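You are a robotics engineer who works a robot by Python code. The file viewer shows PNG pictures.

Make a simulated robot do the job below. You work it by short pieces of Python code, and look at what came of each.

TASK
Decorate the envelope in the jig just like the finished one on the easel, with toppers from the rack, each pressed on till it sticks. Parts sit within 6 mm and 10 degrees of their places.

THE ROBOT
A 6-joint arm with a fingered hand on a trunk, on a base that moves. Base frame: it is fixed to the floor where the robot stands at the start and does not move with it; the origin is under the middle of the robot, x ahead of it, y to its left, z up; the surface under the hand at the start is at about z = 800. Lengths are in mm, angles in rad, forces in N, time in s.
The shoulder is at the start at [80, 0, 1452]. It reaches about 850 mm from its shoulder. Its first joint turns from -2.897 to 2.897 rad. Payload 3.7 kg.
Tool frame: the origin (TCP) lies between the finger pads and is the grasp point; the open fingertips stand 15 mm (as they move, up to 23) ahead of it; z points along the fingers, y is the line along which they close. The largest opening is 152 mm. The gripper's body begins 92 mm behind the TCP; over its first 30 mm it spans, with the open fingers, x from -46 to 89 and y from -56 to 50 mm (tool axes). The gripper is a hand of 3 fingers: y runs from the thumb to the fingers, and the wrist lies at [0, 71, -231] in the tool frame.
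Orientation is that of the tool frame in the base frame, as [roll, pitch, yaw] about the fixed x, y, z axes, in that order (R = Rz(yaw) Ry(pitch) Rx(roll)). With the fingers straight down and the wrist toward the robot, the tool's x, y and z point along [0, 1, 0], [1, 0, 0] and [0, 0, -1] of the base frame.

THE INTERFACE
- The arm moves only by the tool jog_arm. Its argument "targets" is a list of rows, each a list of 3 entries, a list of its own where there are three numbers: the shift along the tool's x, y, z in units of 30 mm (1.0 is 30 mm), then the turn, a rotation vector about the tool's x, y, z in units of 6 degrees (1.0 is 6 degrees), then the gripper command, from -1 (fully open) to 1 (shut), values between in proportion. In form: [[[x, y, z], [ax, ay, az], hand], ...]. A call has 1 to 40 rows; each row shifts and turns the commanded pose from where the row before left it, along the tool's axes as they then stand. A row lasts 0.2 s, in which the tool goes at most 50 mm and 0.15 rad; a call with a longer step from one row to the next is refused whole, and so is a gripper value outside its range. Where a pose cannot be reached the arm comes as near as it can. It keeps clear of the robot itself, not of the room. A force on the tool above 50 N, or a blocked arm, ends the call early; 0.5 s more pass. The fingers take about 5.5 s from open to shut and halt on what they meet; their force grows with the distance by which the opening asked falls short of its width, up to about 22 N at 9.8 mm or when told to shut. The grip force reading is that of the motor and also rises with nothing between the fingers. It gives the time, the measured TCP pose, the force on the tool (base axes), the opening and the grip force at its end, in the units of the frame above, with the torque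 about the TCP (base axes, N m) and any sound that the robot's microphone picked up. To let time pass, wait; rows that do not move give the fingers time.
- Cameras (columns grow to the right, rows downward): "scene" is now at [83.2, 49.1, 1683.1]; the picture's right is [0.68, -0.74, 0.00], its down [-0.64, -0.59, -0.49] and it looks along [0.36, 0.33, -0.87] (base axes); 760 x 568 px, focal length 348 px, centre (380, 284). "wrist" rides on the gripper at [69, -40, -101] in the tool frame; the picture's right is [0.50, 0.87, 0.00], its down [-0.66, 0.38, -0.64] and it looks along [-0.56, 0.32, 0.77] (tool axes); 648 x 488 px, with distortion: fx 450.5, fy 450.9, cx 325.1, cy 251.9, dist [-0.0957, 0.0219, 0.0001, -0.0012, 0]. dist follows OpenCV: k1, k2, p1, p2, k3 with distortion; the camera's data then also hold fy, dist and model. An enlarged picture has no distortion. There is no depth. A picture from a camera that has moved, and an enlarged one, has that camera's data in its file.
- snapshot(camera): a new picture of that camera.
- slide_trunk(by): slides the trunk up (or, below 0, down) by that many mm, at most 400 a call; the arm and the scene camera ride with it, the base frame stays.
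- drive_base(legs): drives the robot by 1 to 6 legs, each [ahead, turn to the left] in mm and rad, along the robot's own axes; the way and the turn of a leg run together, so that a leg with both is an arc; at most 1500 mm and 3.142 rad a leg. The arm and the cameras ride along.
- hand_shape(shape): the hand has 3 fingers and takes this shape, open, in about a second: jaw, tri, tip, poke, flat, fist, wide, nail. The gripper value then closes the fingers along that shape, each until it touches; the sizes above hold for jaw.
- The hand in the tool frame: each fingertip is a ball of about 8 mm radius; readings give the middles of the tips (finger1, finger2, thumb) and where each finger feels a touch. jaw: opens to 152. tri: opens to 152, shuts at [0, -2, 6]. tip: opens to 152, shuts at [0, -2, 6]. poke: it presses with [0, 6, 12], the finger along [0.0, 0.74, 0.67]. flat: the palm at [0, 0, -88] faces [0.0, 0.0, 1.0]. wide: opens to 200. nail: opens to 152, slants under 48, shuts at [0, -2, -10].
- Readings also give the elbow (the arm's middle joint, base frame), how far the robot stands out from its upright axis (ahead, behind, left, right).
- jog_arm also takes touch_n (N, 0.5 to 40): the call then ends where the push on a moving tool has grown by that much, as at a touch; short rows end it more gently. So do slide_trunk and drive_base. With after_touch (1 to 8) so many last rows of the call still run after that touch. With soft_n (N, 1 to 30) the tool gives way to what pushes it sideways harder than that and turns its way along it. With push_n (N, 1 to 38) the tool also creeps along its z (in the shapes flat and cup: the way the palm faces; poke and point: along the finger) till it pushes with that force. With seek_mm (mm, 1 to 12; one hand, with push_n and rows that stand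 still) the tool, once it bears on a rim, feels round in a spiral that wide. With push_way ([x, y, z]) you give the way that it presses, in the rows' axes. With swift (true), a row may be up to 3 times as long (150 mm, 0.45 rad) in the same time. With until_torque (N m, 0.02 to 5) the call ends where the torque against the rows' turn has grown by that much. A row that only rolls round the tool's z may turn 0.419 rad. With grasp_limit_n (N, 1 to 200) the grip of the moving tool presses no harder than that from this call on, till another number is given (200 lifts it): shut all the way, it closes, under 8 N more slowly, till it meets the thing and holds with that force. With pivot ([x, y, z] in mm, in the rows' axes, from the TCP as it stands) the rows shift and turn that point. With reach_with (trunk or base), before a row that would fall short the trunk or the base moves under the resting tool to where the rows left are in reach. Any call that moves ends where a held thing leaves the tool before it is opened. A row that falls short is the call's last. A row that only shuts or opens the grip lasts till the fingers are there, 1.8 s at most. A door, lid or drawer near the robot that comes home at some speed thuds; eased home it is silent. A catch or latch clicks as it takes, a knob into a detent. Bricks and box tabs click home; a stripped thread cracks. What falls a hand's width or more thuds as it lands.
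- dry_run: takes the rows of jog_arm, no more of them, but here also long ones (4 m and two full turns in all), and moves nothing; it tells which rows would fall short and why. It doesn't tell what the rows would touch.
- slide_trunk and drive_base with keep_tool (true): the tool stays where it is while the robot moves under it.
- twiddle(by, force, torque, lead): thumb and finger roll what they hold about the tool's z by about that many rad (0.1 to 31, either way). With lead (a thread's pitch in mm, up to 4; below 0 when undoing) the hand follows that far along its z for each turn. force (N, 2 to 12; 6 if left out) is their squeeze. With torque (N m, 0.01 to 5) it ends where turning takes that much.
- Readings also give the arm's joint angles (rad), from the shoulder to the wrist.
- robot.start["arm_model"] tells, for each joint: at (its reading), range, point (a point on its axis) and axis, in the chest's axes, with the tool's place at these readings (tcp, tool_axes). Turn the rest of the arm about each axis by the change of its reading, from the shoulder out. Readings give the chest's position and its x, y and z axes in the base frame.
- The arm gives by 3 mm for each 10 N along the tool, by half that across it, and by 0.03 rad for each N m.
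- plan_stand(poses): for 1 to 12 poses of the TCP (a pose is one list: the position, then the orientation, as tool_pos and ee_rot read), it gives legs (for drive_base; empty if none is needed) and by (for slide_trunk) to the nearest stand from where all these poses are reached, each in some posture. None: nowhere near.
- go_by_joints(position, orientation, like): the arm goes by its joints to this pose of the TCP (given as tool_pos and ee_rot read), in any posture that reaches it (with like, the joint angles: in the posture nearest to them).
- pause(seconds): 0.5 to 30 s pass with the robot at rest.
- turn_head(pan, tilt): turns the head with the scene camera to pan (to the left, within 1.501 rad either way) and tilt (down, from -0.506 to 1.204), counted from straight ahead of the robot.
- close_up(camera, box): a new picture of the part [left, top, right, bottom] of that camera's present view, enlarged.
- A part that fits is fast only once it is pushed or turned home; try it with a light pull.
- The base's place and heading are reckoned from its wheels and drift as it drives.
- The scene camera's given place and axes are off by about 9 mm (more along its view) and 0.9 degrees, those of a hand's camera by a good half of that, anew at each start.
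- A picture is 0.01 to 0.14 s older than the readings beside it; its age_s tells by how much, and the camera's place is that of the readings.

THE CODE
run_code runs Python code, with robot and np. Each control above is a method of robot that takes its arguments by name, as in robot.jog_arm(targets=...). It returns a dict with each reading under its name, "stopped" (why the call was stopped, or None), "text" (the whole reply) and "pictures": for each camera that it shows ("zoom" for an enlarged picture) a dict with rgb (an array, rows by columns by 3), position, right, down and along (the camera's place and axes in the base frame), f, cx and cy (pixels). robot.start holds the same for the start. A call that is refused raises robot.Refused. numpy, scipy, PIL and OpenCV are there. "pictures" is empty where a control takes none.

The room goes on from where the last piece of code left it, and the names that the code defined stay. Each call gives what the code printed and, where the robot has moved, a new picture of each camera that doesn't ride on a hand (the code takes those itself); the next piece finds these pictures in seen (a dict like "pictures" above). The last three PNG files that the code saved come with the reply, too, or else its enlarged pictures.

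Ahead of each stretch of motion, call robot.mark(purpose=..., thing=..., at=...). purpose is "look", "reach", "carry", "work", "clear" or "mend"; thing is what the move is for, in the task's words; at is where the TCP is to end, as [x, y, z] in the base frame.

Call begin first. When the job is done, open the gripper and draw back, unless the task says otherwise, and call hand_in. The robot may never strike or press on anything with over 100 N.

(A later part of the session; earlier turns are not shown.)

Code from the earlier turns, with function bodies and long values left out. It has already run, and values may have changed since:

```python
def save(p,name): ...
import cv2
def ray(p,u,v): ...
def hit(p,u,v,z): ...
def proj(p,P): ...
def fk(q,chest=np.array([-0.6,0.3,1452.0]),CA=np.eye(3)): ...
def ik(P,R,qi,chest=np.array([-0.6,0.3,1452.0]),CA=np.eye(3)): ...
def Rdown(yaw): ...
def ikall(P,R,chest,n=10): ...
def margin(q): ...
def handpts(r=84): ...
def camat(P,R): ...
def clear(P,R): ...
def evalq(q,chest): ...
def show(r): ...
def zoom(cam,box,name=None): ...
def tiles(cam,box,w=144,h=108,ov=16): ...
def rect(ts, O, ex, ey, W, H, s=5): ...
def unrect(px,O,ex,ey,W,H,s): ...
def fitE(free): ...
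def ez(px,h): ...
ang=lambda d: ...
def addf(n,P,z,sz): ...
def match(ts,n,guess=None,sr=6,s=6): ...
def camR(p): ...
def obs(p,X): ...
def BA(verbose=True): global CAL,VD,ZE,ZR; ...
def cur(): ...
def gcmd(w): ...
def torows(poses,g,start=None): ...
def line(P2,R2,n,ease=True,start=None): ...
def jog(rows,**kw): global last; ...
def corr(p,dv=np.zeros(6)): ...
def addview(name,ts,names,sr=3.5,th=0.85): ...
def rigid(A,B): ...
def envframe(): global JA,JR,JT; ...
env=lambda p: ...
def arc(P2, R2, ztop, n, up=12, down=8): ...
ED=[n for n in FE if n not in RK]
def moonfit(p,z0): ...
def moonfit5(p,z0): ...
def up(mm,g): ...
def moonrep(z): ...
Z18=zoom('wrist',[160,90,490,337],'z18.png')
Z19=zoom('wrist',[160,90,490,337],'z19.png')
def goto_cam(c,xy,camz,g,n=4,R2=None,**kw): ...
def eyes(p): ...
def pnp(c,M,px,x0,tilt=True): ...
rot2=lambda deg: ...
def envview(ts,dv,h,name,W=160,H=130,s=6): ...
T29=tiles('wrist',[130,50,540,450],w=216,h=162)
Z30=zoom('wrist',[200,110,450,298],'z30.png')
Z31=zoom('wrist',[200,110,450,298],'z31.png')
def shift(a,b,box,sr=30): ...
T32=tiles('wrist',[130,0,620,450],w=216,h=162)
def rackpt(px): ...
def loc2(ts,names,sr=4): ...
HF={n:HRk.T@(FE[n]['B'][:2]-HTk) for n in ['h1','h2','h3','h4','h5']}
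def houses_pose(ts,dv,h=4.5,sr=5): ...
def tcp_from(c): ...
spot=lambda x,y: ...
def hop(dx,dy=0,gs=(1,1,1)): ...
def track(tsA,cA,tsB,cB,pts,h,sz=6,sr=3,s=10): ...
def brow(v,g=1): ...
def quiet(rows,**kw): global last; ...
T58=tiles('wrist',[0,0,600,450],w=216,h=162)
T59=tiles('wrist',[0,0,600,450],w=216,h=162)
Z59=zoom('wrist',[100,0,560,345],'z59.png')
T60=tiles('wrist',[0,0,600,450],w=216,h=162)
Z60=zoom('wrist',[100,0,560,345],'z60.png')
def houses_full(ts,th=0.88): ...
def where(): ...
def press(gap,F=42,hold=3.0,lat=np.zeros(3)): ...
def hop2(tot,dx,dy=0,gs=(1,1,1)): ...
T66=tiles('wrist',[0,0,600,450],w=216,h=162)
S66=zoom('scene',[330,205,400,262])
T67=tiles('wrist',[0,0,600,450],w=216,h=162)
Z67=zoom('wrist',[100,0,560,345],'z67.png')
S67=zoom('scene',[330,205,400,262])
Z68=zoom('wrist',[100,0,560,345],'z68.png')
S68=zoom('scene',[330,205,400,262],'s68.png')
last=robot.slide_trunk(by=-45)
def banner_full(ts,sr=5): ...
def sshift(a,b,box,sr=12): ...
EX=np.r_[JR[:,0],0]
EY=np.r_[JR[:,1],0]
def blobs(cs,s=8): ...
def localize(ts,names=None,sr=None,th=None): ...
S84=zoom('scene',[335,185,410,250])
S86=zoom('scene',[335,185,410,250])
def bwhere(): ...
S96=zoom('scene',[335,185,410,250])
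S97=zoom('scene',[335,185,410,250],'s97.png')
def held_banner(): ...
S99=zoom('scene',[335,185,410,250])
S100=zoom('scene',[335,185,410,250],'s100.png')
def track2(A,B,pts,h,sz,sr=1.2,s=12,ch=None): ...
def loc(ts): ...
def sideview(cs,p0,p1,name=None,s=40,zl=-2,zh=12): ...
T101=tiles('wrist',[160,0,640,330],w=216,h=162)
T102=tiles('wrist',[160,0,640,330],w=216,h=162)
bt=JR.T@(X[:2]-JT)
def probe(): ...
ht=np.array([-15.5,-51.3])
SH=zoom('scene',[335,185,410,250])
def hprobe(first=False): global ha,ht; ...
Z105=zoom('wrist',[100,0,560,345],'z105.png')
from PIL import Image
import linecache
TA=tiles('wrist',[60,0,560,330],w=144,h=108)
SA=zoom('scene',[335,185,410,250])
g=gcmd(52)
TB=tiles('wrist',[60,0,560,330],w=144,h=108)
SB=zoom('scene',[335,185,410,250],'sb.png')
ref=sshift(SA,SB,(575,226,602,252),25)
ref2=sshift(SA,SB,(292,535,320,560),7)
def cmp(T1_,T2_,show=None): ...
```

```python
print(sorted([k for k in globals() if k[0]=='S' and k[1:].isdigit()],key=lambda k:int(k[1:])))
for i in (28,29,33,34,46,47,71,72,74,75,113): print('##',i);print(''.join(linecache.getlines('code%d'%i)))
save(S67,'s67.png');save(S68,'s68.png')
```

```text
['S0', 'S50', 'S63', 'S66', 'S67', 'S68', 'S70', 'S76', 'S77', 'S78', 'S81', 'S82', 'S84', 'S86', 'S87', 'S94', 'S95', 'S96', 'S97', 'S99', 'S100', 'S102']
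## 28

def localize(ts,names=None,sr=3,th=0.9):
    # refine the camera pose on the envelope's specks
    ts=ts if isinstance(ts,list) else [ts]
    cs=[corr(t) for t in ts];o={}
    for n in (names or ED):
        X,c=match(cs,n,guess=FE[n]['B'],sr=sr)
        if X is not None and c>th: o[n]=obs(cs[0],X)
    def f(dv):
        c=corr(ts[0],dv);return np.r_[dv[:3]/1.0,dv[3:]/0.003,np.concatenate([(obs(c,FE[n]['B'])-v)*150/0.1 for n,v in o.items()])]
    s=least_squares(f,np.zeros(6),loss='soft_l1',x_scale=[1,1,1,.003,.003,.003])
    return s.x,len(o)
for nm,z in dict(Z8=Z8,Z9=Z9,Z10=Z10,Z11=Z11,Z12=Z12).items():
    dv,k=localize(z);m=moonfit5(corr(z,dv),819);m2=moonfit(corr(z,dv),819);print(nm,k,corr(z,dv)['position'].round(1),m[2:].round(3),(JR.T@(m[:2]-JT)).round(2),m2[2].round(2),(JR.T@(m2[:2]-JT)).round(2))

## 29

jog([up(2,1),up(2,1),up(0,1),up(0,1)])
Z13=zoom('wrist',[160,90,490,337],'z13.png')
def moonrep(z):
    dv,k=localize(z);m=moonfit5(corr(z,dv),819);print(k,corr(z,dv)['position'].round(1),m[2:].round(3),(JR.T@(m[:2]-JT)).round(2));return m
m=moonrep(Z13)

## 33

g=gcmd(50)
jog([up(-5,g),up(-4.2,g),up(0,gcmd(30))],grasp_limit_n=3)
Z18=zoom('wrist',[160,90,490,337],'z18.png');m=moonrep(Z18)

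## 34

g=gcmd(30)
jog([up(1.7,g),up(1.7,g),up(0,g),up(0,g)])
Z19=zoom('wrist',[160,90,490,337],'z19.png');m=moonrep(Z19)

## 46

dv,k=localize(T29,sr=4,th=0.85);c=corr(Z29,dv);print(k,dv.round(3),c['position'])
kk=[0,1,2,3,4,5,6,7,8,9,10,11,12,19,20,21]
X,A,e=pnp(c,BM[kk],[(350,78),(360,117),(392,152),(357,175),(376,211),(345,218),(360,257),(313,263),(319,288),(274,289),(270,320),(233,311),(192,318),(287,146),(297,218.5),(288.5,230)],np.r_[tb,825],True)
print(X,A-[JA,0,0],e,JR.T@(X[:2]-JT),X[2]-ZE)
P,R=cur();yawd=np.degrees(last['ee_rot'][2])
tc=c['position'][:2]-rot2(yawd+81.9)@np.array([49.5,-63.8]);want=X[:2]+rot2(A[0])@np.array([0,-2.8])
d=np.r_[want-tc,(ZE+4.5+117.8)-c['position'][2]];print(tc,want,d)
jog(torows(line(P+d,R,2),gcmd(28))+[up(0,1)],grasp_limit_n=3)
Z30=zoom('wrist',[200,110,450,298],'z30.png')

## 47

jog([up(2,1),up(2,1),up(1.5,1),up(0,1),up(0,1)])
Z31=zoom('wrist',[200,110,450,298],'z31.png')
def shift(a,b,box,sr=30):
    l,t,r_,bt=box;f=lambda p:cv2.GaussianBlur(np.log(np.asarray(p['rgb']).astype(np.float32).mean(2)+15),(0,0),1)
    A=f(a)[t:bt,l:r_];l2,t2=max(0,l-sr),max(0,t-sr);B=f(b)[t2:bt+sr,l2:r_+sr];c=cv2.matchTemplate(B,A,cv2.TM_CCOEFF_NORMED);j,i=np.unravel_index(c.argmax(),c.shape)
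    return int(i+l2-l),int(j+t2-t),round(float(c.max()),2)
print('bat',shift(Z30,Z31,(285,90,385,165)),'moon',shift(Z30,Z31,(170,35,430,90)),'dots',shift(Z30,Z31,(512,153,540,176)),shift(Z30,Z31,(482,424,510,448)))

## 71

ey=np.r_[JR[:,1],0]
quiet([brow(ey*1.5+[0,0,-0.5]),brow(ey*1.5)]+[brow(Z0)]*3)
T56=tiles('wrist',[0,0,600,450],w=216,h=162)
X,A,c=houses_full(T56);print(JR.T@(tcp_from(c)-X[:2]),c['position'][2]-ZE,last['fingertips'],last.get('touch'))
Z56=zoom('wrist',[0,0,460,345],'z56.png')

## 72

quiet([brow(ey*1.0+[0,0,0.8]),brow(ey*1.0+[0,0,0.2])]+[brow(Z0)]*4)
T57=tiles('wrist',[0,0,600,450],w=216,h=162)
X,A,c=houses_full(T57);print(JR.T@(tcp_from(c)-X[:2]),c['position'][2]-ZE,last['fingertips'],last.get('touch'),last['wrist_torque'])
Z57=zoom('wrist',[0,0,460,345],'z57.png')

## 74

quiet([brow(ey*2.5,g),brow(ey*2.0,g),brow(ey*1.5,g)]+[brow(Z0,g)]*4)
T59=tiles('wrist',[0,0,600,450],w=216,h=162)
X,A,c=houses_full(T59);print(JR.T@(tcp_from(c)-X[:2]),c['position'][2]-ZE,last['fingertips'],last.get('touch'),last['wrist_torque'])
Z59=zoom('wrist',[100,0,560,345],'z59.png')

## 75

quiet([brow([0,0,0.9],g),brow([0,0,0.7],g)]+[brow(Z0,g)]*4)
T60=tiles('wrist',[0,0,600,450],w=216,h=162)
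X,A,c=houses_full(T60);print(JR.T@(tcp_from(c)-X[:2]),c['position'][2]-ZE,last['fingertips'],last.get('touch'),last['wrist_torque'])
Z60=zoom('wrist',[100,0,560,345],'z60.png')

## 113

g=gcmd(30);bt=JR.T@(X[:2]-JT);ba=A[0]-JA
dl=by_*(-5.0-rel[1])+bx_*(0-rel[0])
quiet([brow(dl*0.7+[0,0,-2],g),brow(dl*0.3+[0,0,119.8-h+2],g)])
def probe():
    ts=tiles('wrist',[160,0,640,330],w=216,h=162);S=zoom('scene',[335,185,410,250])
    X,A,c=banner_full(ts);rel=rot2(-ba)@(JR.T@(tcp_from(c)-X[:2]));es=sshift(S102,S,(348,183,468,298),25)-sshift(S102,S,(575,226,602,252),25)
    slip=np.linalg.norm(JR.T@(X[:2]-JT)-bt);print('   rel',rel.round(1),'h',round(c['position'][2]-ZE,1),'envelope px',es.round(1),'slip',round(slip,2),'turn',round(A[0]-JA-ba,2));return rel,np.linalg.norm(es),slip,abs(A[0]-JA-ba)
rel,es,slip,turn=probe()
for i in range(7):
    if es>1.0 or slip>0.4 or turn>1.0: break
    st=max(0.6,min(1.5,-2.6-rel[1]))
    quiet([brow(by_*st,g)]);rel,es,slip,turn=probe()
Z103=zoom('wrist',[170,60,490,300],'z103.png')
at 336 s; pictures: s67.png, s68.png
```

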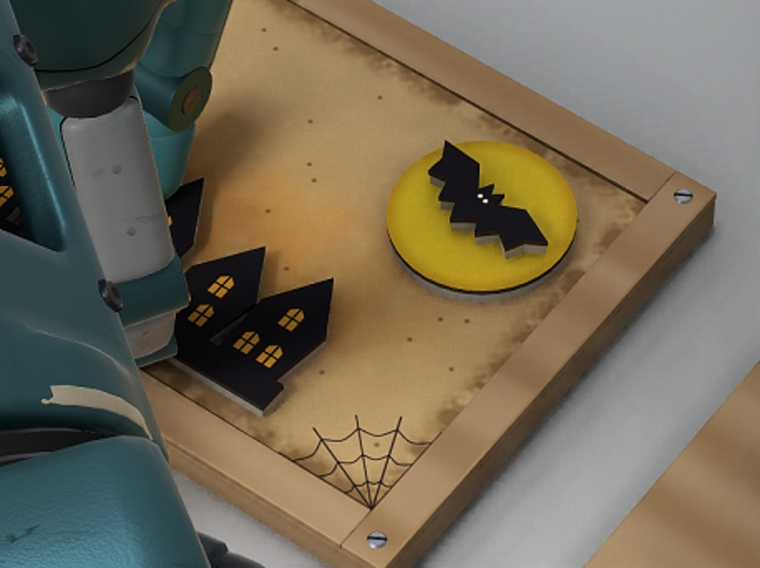

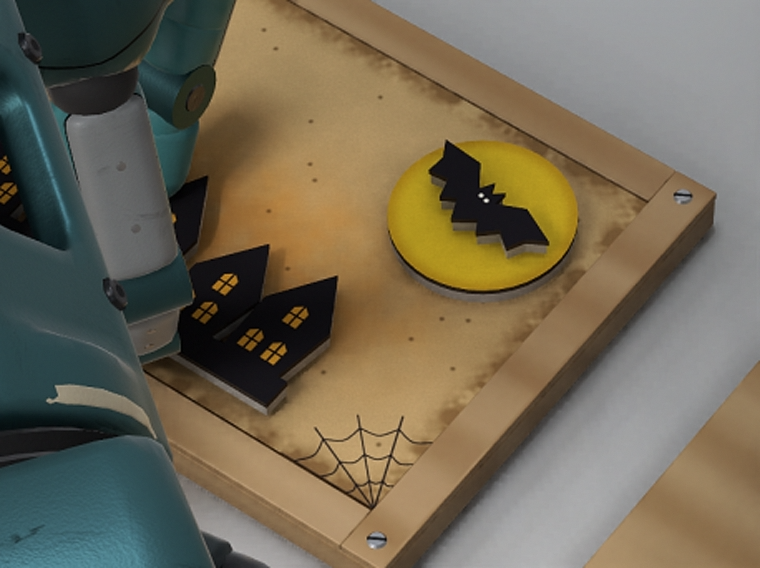

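```python
bx=dict(bat=(425,150,550,250),web=(300,420,425,500),dots=(298,112,325,190),h5=(228,300,310,372),h4=(190,272,238,330))
for nm,(a,b) in dict(pinch=(S66,S67),pull=(S67,S68)).items():
    ref=(sshift(a,b,(668,183,698,210),20)+sshift(a,b,(362,528,392,552),12))/2
    print(nm,{k:(sshift(a,b,v,20)-ref).round(2).tolist() for k,v in bx.items()})
bx2=dict(bat=(375,200,468,298),web=(240,440,345,505),h5=(165,335,245,400),banner=(190,105,300,175))
def sd(a,b):
    ref=(sshift(a,b,(575,226,602,252),25)+sshift(a,b,(292,535,320,556),11))/2
    return {k:(sshift(a,b,v,20)-ref).round(2).tolist() for k,v in bx2.items()}
print('SH->SA',sd(SH,SA));print('SA->SB',sd(SA,SB));print('SH->SB',sd(SH,SB))
for a,b in [('S76','S77'),('S77','S78'),('S81','S82'),('S82','S84'),('S84','S86'),('S86','S87'),('S94','S95'),('S95','S96'),('S96','S97'),('S99','S100')]:
    try: print(a,b,sd(globals()[a],globals()[b]))
    except Exception as e: print(a,b,'x',globals()[a]['f'])
O=np.r_[env([60,-45]),ZE]
for n,v in dict(x=EX,y=EY,z=np.array([0,0,1.])).items(): print(n,(proj(SB,O+v)-proj(SB,O)).round(2))
print('74->75');cmp(T60,T59);print('73->74');cmp(T59,T58);print('82->83');cmp(T67,T66)
```

```text
pinch {'bat': [1.7, 1.4], 'web': [1.25, 1.02], 'dots': [1.79, 1.29], 'h5': [1.62, 1.27], 'h4': [1.61, 1.14]}
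pull {'bat': [1.3, -0.65], 'web': [2.0, -0.01], 'dots': [0.93, -0.27], 'h5': [4.53, -2.94], 'h4': [4.53, -2.87]}
SH->SA {'bat': [0.19, -0.66], 'web': [0.01, -1.53], 'h5': [0.24, -1.68], 'banner': [0.25, -0.43]}
SA->SB {'bat': [-0.19, 0.72], 'web': [0.06, 1.51], 'h5': [-0.2, 1.67], 'banner': [-0.23, 0.5]}
SH->SB {'bat': [-0.01, 0.06], 'web': [0.06, 0.01], 'h5': [0.03, -0.02], 'banner': [0.03, 0.06]}
S76 S77 x 3038.5
S77 S78 {'bat': [-1.66, 0.68], 'web': [1.93, -1.15], 'h5': [1.76, -2.68], 'banner': [1.51, -5.89]}
S81 S82 x 3038.5
S82 S84 x 2194.5
S84 S86 {'bat': [-2.14, 0.9], 'web': [-1.25, -13.13], 'h5': [-0.9, -12.0], 'banner': [1.04, -8.89]}
S86 S87 {'bat': [0.6, 0.76], 'web': [0.47, -0.42], 'h5': [-0.03, -1.63], 'banner': [-0.01, -3.38]}
S94 S95 {'bat': [-1.02, 0.7], 'web': [1.49, -1.47], 'h5': [0.84, -3.99], 'banner': [-18.2, -18.44]}
S95 S96 {'bat': [1.15, -1.19], 'web': [-0.9, 1.03], 'h5': [-0.51, 1.74], 'banner': [-3.0, -0.57]}
S96 S97 {'bat': [0.32, 1.05], 'web': [2.35, -1.04], 'h5': [1.83, -2.69], 'banner': [2.12, -5.74]}
S99 S100 {'bat': [-1.54, 1.33], 'web': [-1.81, -13.33], 'h5': [-2.18, -13.57], 'banner': [-0.9, -14.21]}
x [[3.2 1.8]]
y [[ 2.34 -2.63]]
z [[-0.24 -2.41]]
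74->75
ban score 0.99 shift [-0.02  0.09] per mm of rise [-0.5   0.27]
ban2 score 0.99 shift [ 1.85 -0.85] per mm of rise [-0.76  0.24]
73->74
h1 score 0.98 shift [0.13 0.08] per mm of rise [-0.9  -0.32]
h2 score 1.0 shift [0.06 0.04] per mm of rise [-0.71 -0.32]
h3 score 0.98 shift [0.03 0.01] per mm of rise [-0.54 -0.21]
h4 score 0.98 shift [-0.01 -0.02] per mm of rise [-0.34 -0.31]
h5 score 0.99 shift [-0.02 -0.04] per mm of rise [-0.17 -0.31]
h3low score 1.0 shift [0.02 0.01] per mm of rise [-0.54 -0.36]
h5top score 0.99 shift [-0.02 -0.03] per mm of rise [-0.17 -0.22]
cornerR score 0.99 shift [-0.03  0.03] per mm of rise [-0.07 -0.43]
cornerL score 0.99 shift [0.23 0.16] per mm of rise [-0.98 -0.39]
ban score 0.92 shift [-1.4   1.81] per mm of rise [-0.5   0.29]
82->83
h1 score 0.99 shift [-0.11 -0.01] per mm of rise [-0.89 -0.3 ]
h2 score 1.0 shift [-0.06 -0.  ] per mm of rise [-0.69 -0.3 ]
h3 score 0.86 shift [0.04 0.01] per mm of rise [-0.53 -0.19]
h4 score 0.97 shift [-0.    0.02] per mm of rise [-0.33 -0.29]
h5 score 0.99 shift [0.   0.04] per mm of rise [-0.16 -0.28]
h3low score 1.0 shift [-0.02  0.01] per mm of rise [-0.53 -0.33]
h5top score 0.98 shift [0.01 0.02] per mm of rise [-0.16 -0.19]
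cornerR score 1.0 shift [-0.01  0.1 ] per mm of rise [-0.07 -0.4 ]
cornerL score 0.94 shift [-0.15 -0.05] per mm of rise [-0.96 -0.37]
ban2 score 0.92 shift [0.17 0.03] per mm of rise [-0.75  0.27]
at 336 s; pictures: none, as the robot has not moved
```

```python
for n in ['S77','S78','S84','S86','S87','S94','S95','S96','S97','S99','S100','S102','SH','SA','SB']:
    p=globals()[n];print(n,p['f'],np.round(p['position'],1),np.round(p['along'],4),p['rgb'].shape)
def pair(a,b,name):
    A=np.asarray(a['rgb']).astype(np.uint8);B=np.asarray(b['rgb']).astype(np.uint8);Image.fromarray(np.hstack([A,B])).save(name)
pair(S99,S100,'p1.png');pair(S84,S86,'p2.png');pair(S96,S97,'p3.png')
```

```text
S77 3038.5 [  82.6   48.6 1433.7] [ 0.3619  0.3323 -0.871 ] (568, 760, 3)
S78 3038.5 [  83.3   49.2 1433.6] [ 0.3615  0.3318 -0.8713] (568, 760, 3)
S84 3038.5 [  81.8   47.3 1433.8] [ 0.3624  0.3331 -0.8704] (568, 760, 3)
S86 3038.5 [  82.9   48.7 1433.6] [ 0.3617  0.3321 -0.8711] (568, 760, 3)
S87 3038.5 [  83.2   49.1 1433.6] [ 0.3615  0.3319 -0.8713] (568, 760, 3)
S94 3038.5 [  83.3   49.  1433.6] [ 0.3614  0.3319 -0.8713] (568, 760, 3)
S95 3038.5 [  83.    48.9 1433.6] [ 0.3617  0.332  -0.8712] (568, 760, 3)
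S96 3038.5 [  82.8   48.6 1433.7] [ 0.3618  0.3322 -0.871 ] (568, 760, 3)
S97 3038.5 [  83.2   49.  1433.6] [ 0.3615  0.3319 -0.8713] (568, 760, 3)
S99 3038.5 [  82.    47.6 1433.8] [ 0.3623  0.3329 -0.8706] (568, 760, 3)
S100 3038.5 [  83.2   49.1 1433.6] [ 0.3615  0.3319 -0.8713] (568, 760, 3)
S102 3038.5 [  83.3   49.1 1433.6] [ 0.3614  0.3319 -0.8713] (568, 760, 3)
SH 3038.5 [  83.3   49.1 1433.6] [ 0.3614  0.3319 -0.8713] (568, 760, 3)
SA 3038.5 [  82.8   49.1 1433.6] [ 0.3617  0.3319 -0.8712] (568, 760, 3)
SB 3038.5 [  83.2   49.1 1433.6] [ 0.3616  0.3319 -0.8713] (568, 760, 3)
at 336 s; pictures: p1.png, p2.png, p3.png
```

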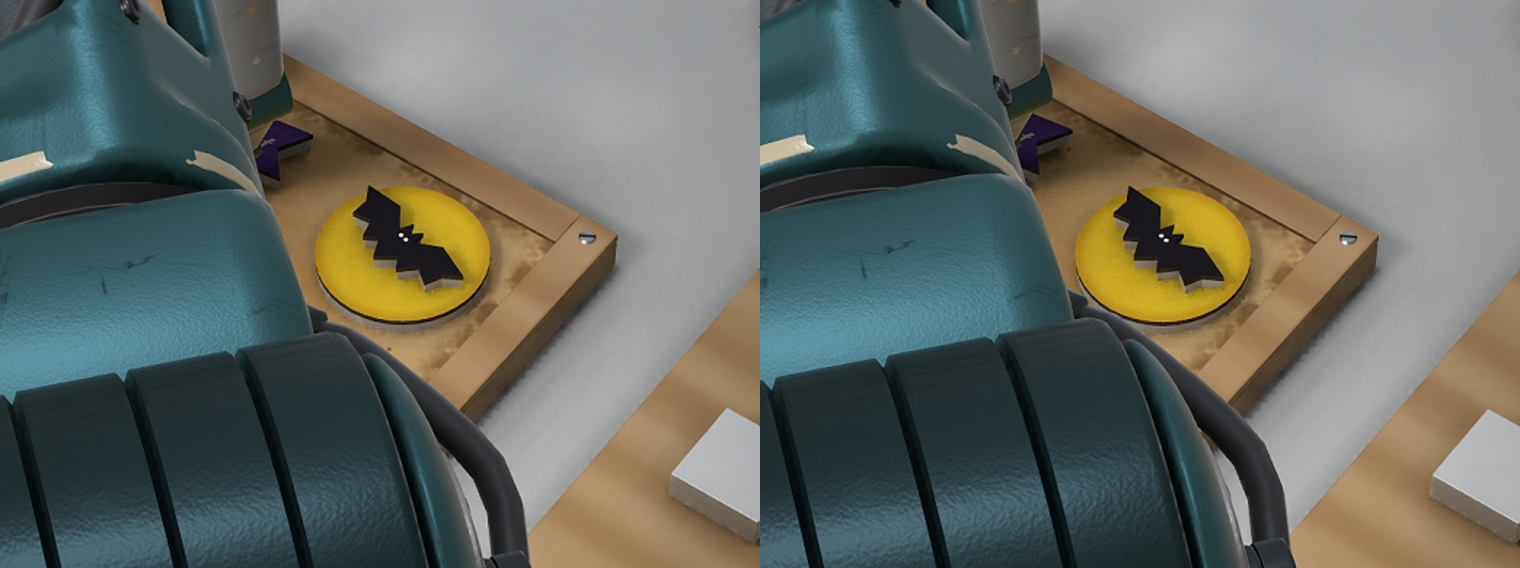

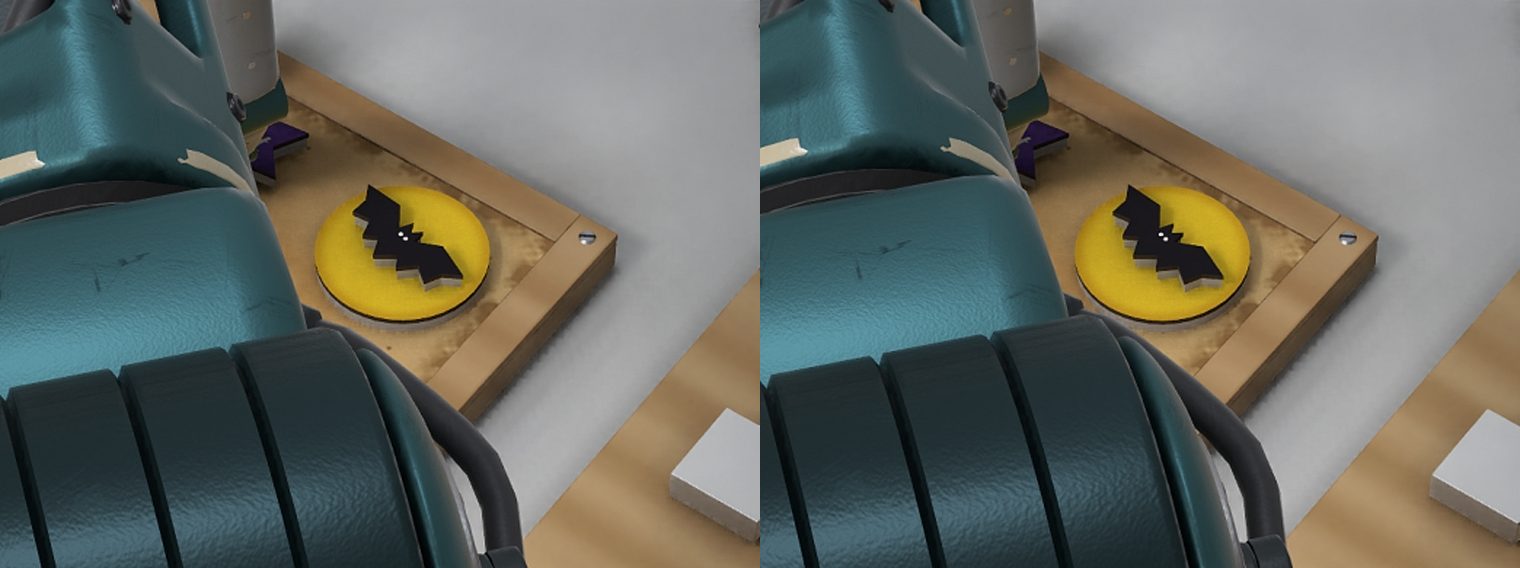

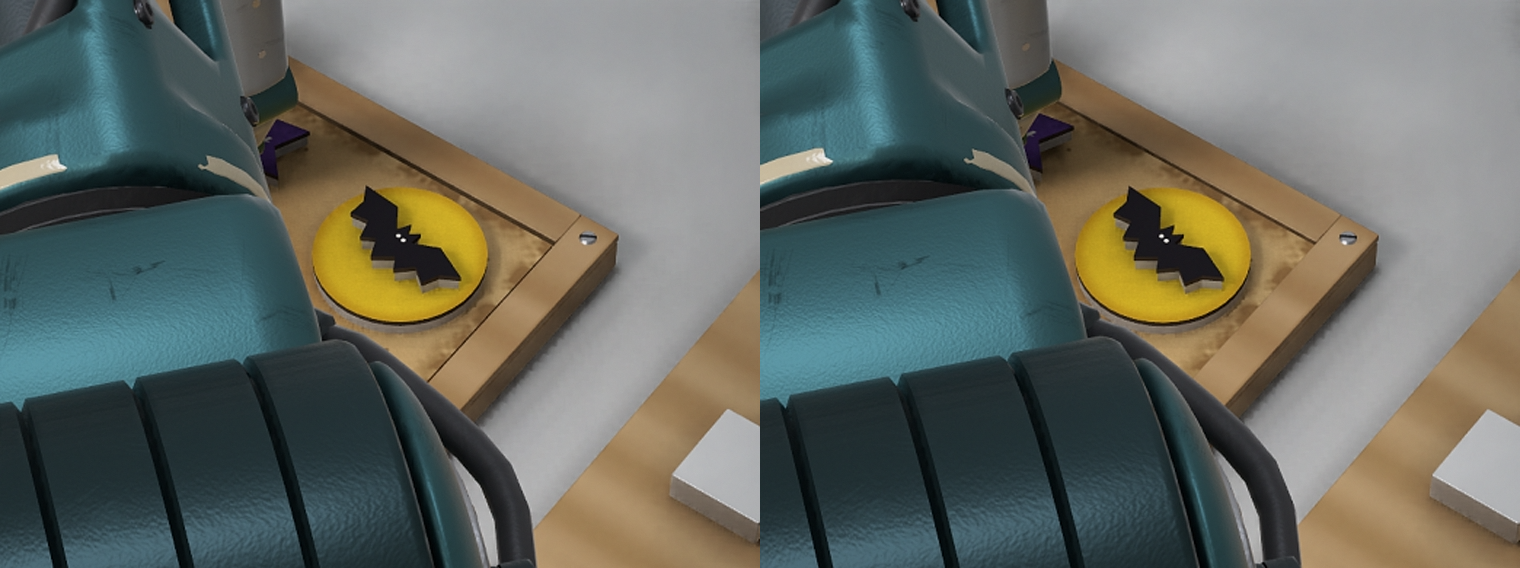

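```python
for n in ['Z10','Z11','Z12','Z13','Z18','Z19','Z29','Z30','Z31','Z59','Z60','Z67','Z68']:
    p=globals()[n];print(n,np.round(p['position'],1))
pair(Z18,Z19,'p1.png');pair(Z30,Z31,'p2.png');pair(Z67,Z68,'p3.png')
```

```text
Z10 [504.9 367.8 931.2]
Z11 [506.  367.6 931.9]
Z12 [507.5 368.1 932.6]
Z13 [506.6 368.  936. ]
Z18 [509.5 366.6 931.3]
Z19 [507.6 366.6 933.5]
Z29 [487.7 356.3 944.4]
Z30 [488.5 358.2 936.5]
Z31 [487.9 356.5 937.5]
Z59 [435.2 425.5 929.6]
Z60 [435.2 426.7 932.1]
Z67 [431.9 425.3 931.4]
Z68 [433.4 425.7 931.1]
at 336 s; pictures: p1.png, p2.png, p3.png
```

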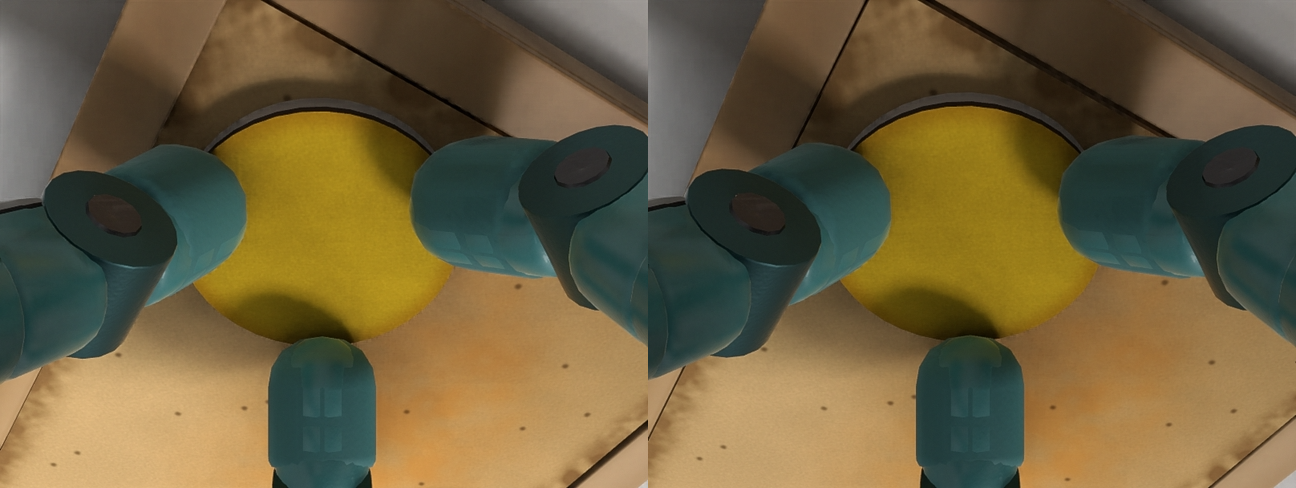

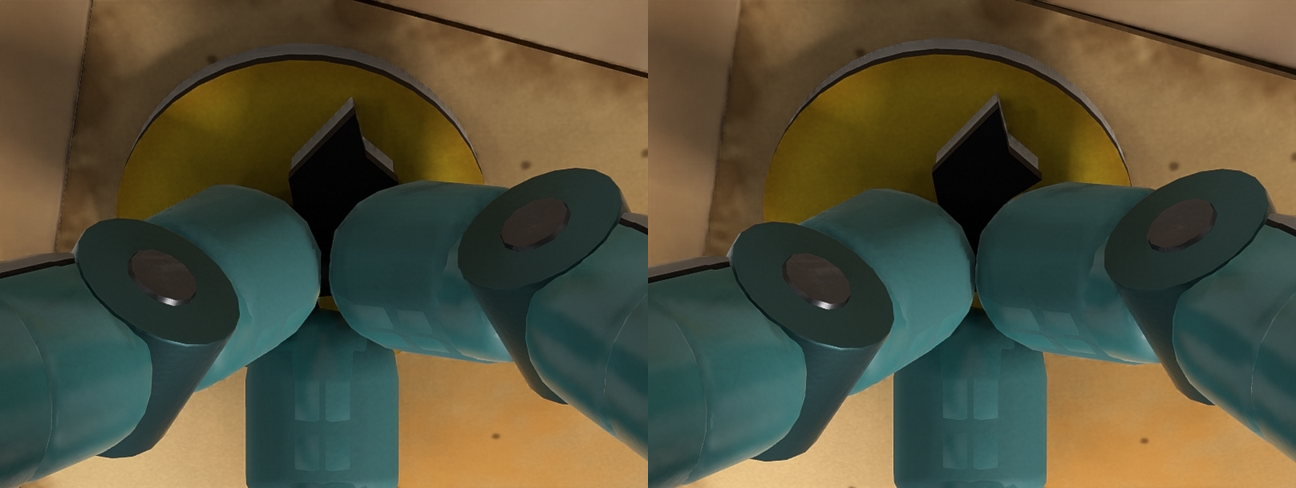

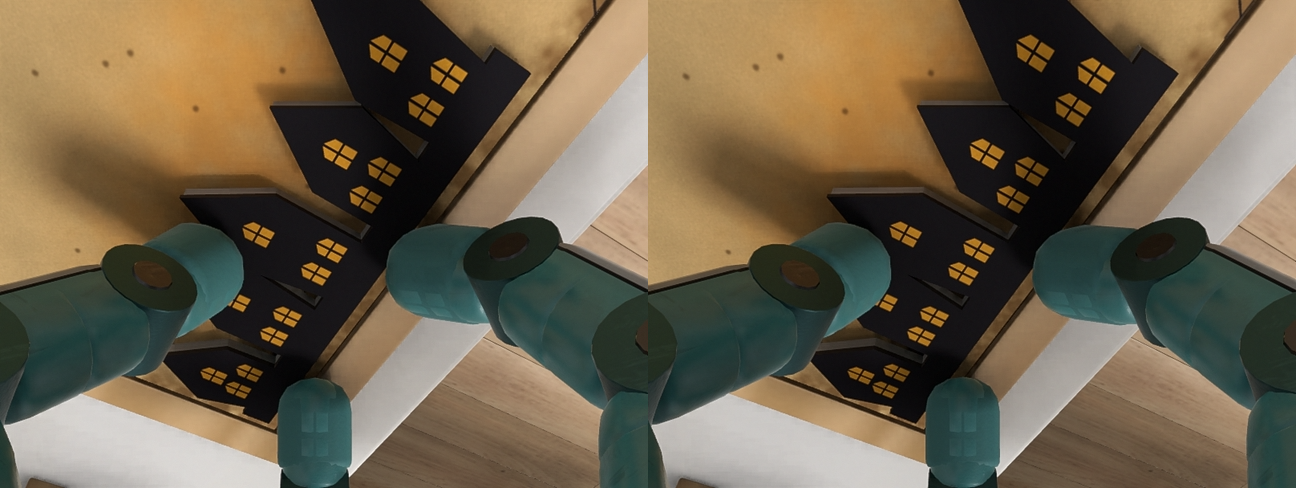

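```python
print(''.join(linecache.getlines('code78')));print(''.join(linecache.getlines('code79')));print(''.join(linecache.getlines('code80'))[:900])
for n in ['S50','S63','S66','S70']: p=globals()[n];print(n,p['f'],p['cx'],p['cy'])
for a,b in [('T43','T42'),('T48','T47'),('T58','T53'),('TB','T66'),('TB','T69'),('TB','T58')]:
    print(a,'relative to',b,[localize(globals()[k])[1] for k in (a,b)])
    try: cmp(globals()[a],globals()[b])
    except Exception as e: print('x',e)
```

```text

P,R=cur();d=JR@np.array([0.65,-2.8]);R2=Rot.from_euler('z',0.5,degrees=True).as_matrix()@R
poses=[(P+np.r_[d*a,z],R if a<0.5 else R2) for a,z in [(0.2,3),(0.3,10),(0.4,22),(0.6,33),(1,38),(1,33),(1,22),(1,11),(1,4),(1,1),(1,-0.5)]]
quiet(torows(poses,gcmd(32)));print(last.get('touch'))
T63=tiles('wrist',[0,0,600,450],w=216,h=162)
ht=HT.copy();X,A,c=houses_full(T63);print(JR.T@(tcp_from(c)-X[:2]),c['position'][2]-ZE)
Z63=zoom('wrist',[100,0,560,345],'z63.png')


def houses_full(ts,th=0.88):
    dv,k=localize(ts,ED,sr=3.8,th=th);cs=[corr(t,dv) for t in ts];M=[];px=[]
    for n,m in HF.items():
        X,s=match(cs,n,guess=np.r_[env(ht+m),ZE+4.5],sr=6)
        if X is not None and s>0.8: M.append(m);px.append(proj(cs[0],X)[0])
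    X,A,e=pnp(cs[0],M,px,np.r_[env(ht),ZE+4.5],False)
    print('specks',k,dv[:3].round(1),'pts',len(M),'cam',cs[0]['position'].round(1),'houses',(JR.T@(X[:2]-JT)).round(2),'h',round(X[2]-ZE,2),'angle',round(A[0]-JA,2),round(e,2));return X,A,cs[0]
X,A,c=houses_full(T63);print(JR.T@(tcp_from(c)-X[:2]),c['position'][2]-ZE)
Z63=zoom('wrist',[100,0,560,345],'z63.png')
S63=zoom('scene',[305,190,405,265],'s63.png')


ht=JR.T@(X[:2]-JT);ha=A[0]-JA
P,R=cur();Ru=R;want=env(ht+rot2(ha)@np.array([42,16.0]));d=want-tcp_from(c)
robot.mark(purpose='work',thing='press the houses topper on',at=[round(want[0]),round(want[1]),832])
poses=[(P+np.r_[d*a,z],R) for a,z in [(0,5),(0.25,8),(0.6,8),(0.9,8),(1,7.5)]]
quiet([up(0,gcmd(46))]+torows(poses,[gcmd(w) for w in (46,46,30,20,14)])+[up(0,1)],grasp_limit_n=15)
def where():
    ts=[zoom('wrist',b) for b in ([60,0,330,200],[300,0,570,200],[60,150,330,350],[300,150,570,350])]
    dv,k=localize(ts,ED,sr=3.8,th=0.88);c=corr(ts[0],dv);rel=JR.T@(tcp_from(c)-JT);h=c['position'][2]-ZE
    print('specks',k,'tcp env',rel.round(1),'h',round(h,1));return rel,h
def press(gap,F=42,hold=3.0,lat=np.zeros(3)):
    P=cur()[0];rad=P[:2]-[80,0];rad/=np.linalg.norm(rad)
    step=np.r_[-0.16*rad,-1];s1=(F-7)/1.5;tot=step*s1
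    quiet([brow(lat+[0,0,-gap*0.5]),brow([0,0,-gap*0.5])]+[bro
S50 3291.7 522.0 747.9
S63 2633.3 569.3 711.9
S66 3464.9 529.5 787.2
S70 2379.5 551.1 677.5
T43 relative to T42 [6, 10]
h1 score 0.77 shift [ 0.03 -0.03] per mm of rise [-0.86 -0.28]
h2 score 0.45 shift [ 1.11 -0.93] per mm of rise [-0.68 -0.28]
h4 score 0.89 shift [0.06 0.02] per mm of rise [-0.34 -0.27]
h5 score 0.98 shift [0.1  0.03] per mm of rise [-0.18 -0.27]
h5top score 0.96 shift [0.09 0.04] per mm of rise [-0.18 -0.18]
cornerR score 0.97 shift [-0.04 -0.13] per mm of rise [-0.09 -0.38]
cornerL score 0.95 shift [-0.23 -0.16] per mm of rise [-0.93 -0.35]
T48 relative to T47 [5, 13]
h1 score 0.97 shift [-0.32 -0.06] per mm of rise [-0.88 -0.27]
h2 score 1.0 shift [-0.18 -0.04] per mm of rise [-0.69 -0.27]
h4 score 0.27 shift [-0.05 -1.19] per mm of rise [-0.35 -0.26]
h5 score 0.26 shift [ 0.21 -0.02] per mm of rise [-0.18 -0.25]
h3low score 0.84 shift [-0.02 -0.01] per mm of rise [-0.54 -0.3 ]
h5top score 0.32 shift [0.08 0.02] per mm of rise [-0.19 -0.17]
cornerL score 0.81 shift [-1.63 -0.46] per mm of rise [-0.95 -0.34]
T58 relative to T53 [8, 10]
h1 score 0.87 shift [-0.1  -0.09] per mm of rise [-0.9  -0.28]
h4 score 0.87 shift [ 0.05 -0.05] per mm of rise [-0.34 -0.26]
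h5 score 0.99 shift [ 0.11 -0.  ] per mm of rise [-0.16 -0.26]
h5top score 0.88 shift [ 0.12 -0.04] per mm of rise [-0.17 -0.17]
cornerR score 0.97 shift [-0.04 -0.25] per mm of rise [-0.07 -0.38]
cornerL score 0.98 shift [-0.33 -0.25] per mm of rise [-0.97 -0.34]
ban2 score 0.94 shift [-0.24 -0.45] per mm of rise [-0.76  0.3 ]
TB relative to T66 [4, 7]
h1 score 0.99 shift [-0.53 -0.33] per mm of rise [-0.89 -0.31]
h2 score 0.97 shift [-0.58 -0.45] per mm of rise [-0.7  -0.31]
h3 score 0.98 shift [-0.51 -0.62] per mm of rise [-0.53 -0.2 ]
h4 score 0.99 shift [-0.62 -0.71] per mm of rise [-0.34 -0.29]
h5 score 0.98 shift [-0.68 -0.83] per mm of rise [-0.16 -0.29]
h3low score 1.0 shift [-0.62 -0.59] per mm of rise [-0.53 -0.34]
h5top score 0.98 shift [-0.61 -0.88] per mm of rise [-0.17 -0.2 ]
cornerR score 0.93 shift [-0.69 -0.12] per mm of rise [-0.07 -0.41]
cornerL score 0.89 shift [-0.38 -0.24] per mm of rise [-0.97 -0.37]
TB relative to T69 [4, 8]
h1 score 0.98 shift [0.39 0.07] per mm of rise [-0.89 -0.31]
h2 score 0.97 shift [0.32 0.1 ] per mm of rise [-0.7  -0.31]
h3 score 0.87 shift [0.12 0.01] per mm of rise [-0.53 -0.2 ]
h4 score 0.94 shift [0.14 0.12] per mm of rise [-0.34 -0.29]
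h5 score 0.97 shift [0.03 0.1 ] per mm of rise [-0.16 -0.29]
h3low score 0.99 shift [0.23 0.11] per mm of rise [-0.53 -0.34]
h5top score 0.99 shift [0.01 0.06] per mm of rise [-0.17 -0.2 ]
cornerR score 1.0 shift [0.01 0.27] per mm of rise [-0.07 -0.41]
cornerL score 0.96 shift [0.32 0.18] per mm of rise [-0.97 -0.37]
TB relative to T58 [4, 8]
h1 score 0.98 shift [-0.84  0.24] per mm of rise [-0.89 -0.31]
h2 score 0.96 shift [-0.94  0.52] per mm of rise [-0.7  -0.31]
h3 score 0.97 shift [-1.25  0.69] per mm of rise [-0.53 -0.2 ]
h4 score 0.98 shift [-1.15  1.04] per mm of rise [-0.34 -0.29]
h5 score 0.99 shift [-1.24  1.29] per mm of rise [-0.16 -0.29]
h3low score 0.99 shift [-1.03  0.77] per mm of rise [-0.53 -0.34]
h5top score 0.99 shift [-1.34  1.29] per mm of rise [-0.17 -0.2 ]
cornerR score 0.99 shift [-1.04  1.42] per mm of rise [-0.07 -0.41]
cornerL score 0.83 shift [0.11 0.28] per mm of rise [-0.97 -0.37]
at 336 s; pictures: none, as the robot has not moved
```

```python
def cmp2(T1_,T2_,pts):
    cs=[]
    for T in (T1_,T2_):
        dv,k=localize(T);cs.append([corr(t,dv) for t in T]);print('specks',k,end='; ')
    print();s=10
    for n,(p,h,w,hh) in pts.items():
        O=np.r_[env(np.array(p,float)),ZE+h]
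        a=rect(cs[1],O,EX,EY,2*w,2*hh,s);b=rect(cs[0],O,EX,EY,2*w+6,2*hh+6,s)
        f=lambda a:cv2.GaussianBlur(a[...,1].astype(np.float32),(0,0),1.2)
        cc=cv2.matchTemplate(f(b),f(a),cv2.TM_CCOEFF_NORMED);j,i=np.unravel_index(cc.argmax(),cc.shape)
        print('  ',n,round(float(cc.max()),2),round(i/s-3,2),round(-(j/s-3),2))
    return cs
cs=cmp2(T32,T29,dict(batR=((62,25),9.4,4,4),moonR=((64,16),4.7,4,5),moonT=((56,44),4.7,5,4)))
Image.fromarray(np.hstack([rect(c_,np.r_[env(np.array([44,26.])),ZE+9.4],EX,EY,60,60,10) for c_ in cs])).save('p1.png')
cmp2(TB,T102,dict(b1=(bt+[20,3],4.7,8,6),b2=(bt+[30,4],4.7,6,8)));cmp2(T102,T101,dict(b1=(bt+[20,3],4.7,8,6),b2=(bt+[30,4],4.7,6,8)))
for a,b in [('Z11','Z12'),('Z18','Z19'),('Z30','Z31'),('Z44','Z45'),('Z49','Z50'),('Z67','Z68'),('Z77','Z78'),('Z94','Z95'),('Z96','Z97'),('Z99','Z100')]:
    if a in globals() and b in globals():
        d=np.array(globals()[b]['position'])-globals()[a]['position'];print(a,b,(JR.T@d[:2]).round(1),round(d[2],1))
```

```text
specks 8; specks 8; 
   batR 0.99 0.3 -0.3
   moonR 0.73 0.6 -3.0
   moonT 0.93 1.4 -1.2
specks 4; specks 11; 
   b1 0.96 0.1 0.2
   b2 0.1 -2.1 -3.0
specks 11; specks 11; 
   b1 0.99 0.0 -0.0
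   b2 0.92 -0.1 -0.0
Z11 Z12 [-0.3  1.6] 0.7
Z18 Z19 [-0.3 -1.9] 2.2
Z30 Z31 [ 1.6 -0.8] 1.0
Z44 Z45 [ 1.1 -0.3] 3.9
Z49 Z50 [0.8 0.3] 0.8
Z67 Z68 [-0.2  1.5] -0.3
Z77 Z78 [1.1 0.5] 2.5
Z94 Z95 [-0.1  0. ] 4.0
Z96 Z97 [-0.2  0.5] 2.5
Z99 Z100 [-0.7  2. ] 2.4
at 336 s; pictures: p1.png
```

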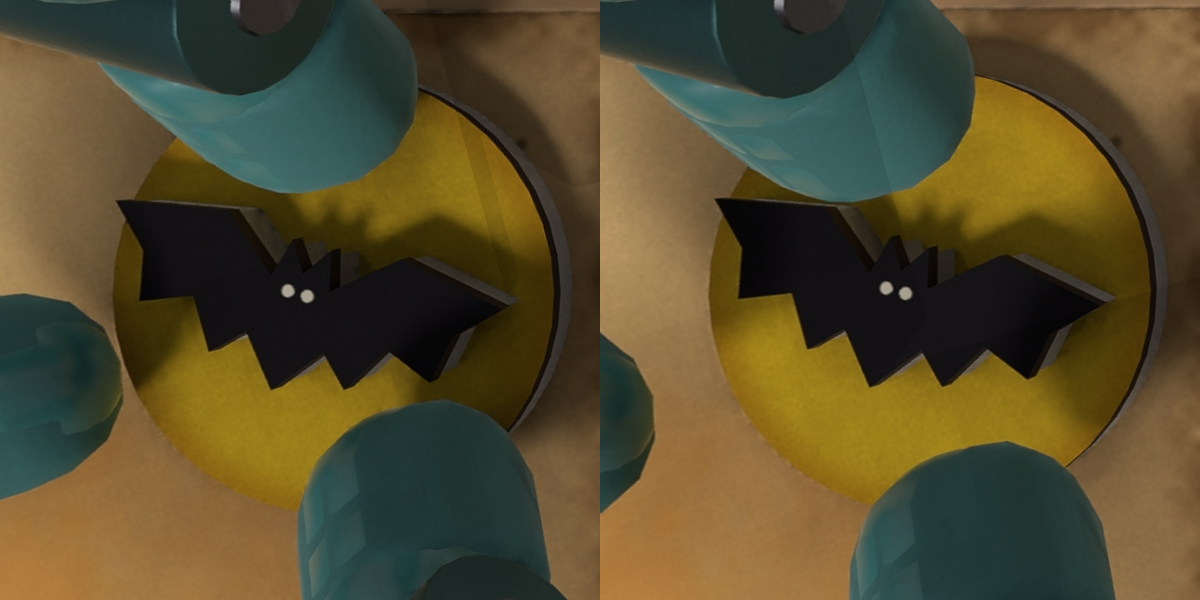

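```python
for n in ['T53','T55','T56','T57','T58','T59','T60','T61','T66','T67','T68','T69','TA','TB']:
    T=globals()[n];print(n,np.round(T[0]['position'],1),end=' ')
    try:
        X,A,c=houses_full(T);print('      tcp env',(JR.T@(tcp_from(c)-JT)).round(2),round(c['position'][2]-ZE,1))
    except Exception as e: print('x')
ZB=zoom('wrist',[100,0,560,345])
fb=dict(f1=(430,190,640,280),f2=(275,390,355,470),th=(50,190,210,310))
for a,b in [('Z58','Z59'),('Z58','Z60'),('ZB','Z104'),('ZB','Z105')]:
    print(a,b,{k:sshift(globals()[a],globals()[b],v,7).round(2).tolist() for k,v in fb.items()})
pair(Z59,Z60,'p1.png');pair(Z105,ZB,'p2.png')
```

```text
T53 [442.1 414.7 938.1] specks 10 [ 0.5 -0.2 -0.6] pts 3 cam [443.1 413.6 941.3] houses [-14.65 -51.79] h 4.69 angle -0.84 0.2
      tcp env [-13.4  -31.97] 126.0
T55 [410.7 410.5 933.3] specks 7 [ 1.2 -1.1 -0.1] pts 3 cam [411.4 408.7 935.6] houses [-14.68 -51.72] h 4.71 angle -0.89 0.05
      tcp env [-13.11 -64.03] 120.3
T56 [413.7 410.6 931.8] specks 7 [1.2 0.6 0.1] pts 3 cam [413.6 409.9 935. ] houses [-14.64 -51.71] h 4.7 angle -0.88 0.09
      tcp env [-14.02 -61.77] 119.7
T57 [415.6 411.6 933.5] specks 7 [ 1.7 -0.1 -0.4] pts 3 cam [415.6 410.  936.6] houses [-14.66 -51.7 ] h 4.76 angle -0.92 0.08
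      tcp env [-13.76 -59.76] 121.4
T58 [429.7 424.5 930.8] specks 8 [1.  0.7 0.4] pts 5 cam [429.5 424.2 933.8] houses [-14.49 -51.75] h 4.95 angle -0.82 0.32
      tcp env [-25.81 -43.91] 118.6
T59 [435.2 425.5 929.6] specks 8 [ 1.5  1.  -0.6] pts 5 cam [434.9 424.5 933.6] houses [-14.56 -51.77] h 4.78 angle -0.9 0.22
      tcp env [-25.42 -38.51] 118.3
T60 [435.2 426.7 932.1] specks 7 [ 1.5 -1.2 -0.6] pts 5 cam [435.9 424.3 934.6] houses [-14.75 -48.32] h 4.69 angle -0.95 0.24
      tcp env [-25.09 -37.59] 119.4
T61 [437.6 426.5 929.4] specks 8 [ 1.8  0.3 -1. ] pts 5 cam [437.5 424.6 933.2] houses [-14.9  -47.44] h 4.73 angle -1.19 0.29
      tcp env [-25.16 -35.93] 118.0
T66 [429.7 426.1 938.8] specks 7 [ 1.  -0.6  0. ] pts 5 cam [430.3 424.8 941.3] houses [-14.74 -50.46] h 4.71 angle 0.27 0.21
      tcp env [-26.29 -43.05] 126.0
T67 [431.9 425.3 931.4] specks 8 [ 0.5  0.5 -0.2] pts 5 cam [432.5 424.8 934.7] houses [-14.7  -50.42] h 4.82 angle 0.29 0.24
      tcp env [-26.05 -40.94] 119.4
T68 [433.4 425.7 931.1] specks 8 [ 1.8  1.1 -1.1] pts 5 cam [433.  424.3 935.5] houses [-14.32 -49.74] h 5.62 angle 0.03 0.66
      tcp env [-25.47 -40.43] 120.2
T69 [430.2 425.5 932.3] specks 8 [ 0.2 -0.   0.2] pts 5 cam [431.1 425.1 935. ] houses [-15.52 -51.07] h 4.97 angle -0.13 0.57
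      tcp env [-26.49 -42.22] 119.7
TA [436.6 426.  932.3] specks 4 [ 1.7  0.2 -0.6] pts 5 cam [436.6 424.4 935.7] houses [-15.23 -51.11] h 5.45 angle 0.03 0.69
      tcp env [-25.07 -36.91] 120.5
TB [432.1 425.5 931.5] specks 4 [ 0.3 -0.1 -0.5] pts 5 cam [433.3 424.6 934.7] houses [-15.56 -51.12] h 4.48 angle -0.09 0.36
      tcp env [-25.72 -40.13] 119.4
Z58 Z59 {'f1': [1.6, -0.28], 'f2': [0.5, 3.37], 'th': [0.66, -0.4]}
Z58 Z60 {'f1': [-4.28, 2.35], 'f2': [0.43, -1.01], 'th': [1.51, -1.07]}
ZB Z104 {'f1': [3.76, -1.19], 'f2': [1.16, 2.57], 'th': [1.5, -0.52]}
ZB Z105 {'f1': [3.79, -1.24], 'f2': [1.08, 3.6], 'th': [1.82, -1.01]}
at 336 s; pictures: p1.png, p2.png
```

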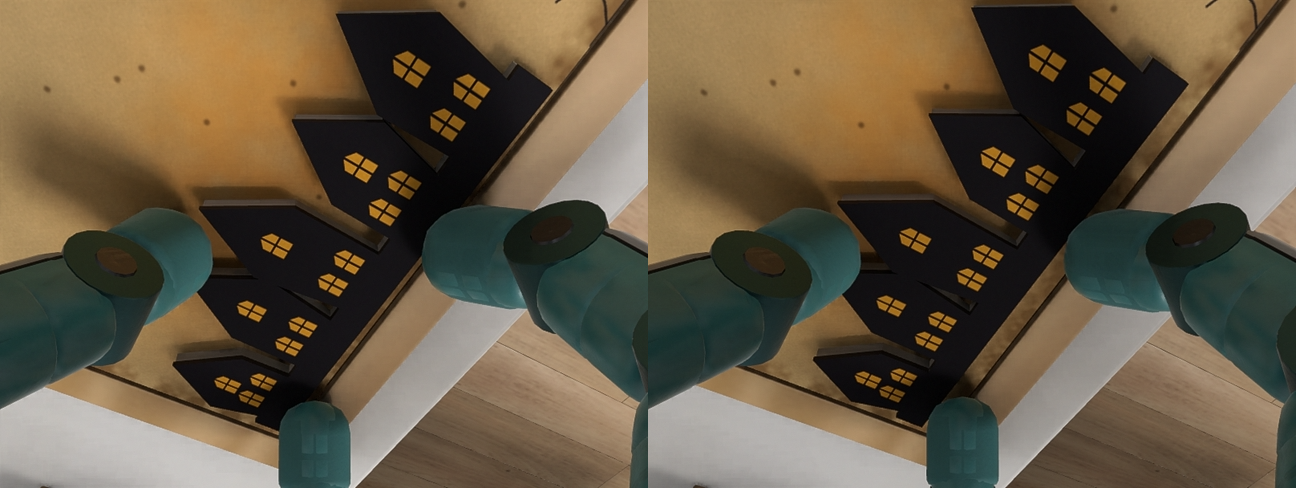

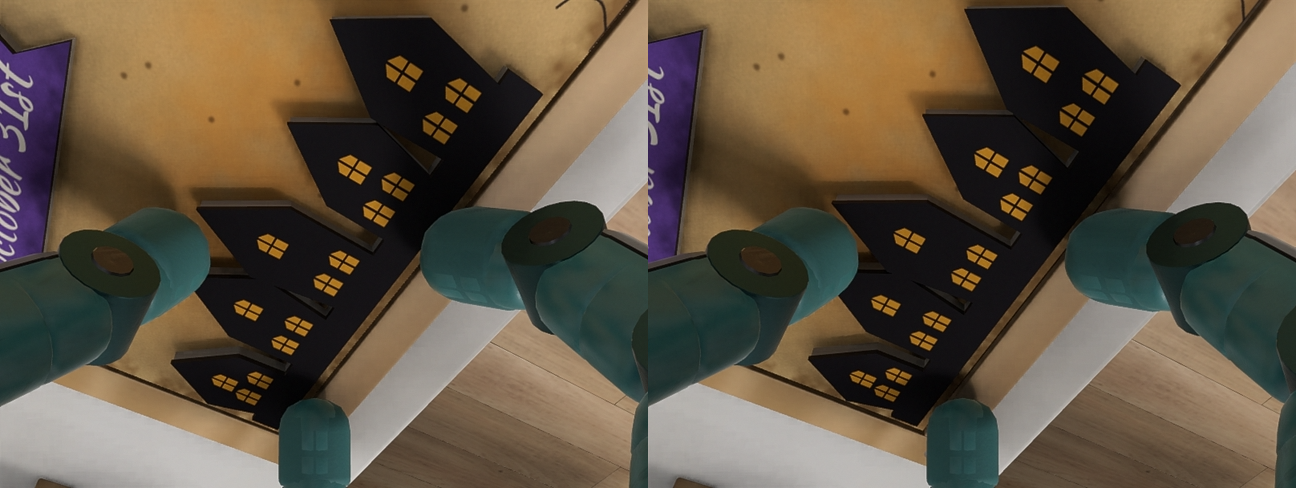

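```python
X,A,c=houses_full(TB);ht=JR.T@(X[:2]-JT);ha=A[0]-JA;h0=c['position'][2]-ZE
want=env(ht+rot2(ha)@np.array([-0.5,17.5]));d=np.r_[want-tcp_from(c),0];print(d,h0)
robot.mark(purpose='work',thing='press the houses topper on',at=[round(want[0]),round(want[1]),832])
Ru=cur()[1];b_=-EY*0.8
quiet([brow(b_+[0,0,3],gcmd(52)),brow((d-b_)*0.15+[0,0,127.2-h0-3],gcmd(52)),brow((d-b_)*0.5,gcmd(34)),brow((d-b_)*0.35,gcmd(16)),up(0,1)],grasp_limit_n=15)
T106=tiles('wrist',[60,0,600,450],w=216,h=162);X,A,c=houses_full(T106);rel=JR.T@(tcp_from(c)-X[:2]);h=c['position'][2]-ZE;print(rel,h,last['grip_width'],last['fingertips'])
S106=zoom('scene',[335,185,410,250],'s106.png');Z106=zoom('wrist',[100,0,560,345],'z106.png')
```

```text
specks 4 [ 0.3 -0.1 -0.5] pts 5 cam [433.3 424.6 934.7] houses [-15.56 -51.12] h 4.48 angle -0.09 0.36
[ 7.82954002 -8.65986841  0.        ] 119.42176202616997
338.5 [392.5, 478.3, 838.0] [-0.7, 0.6, 0.0] None None []
specks 9 [ 0.9  0.4 -0.9] pts 2 cam [440.8 415.1 942.6] houses [-15.56 -51.15] h 4.55 angle -0.12 0.0
[ 0.34073509 17.10845913] 127.32932519265671 0.0 [[7.3, 3.4, 7.3], [-6.7, 4.2, 6.7], [0.1, -6.9, 6.8]]
at 338 s; pictures: scene, s106.png, z106.png
```

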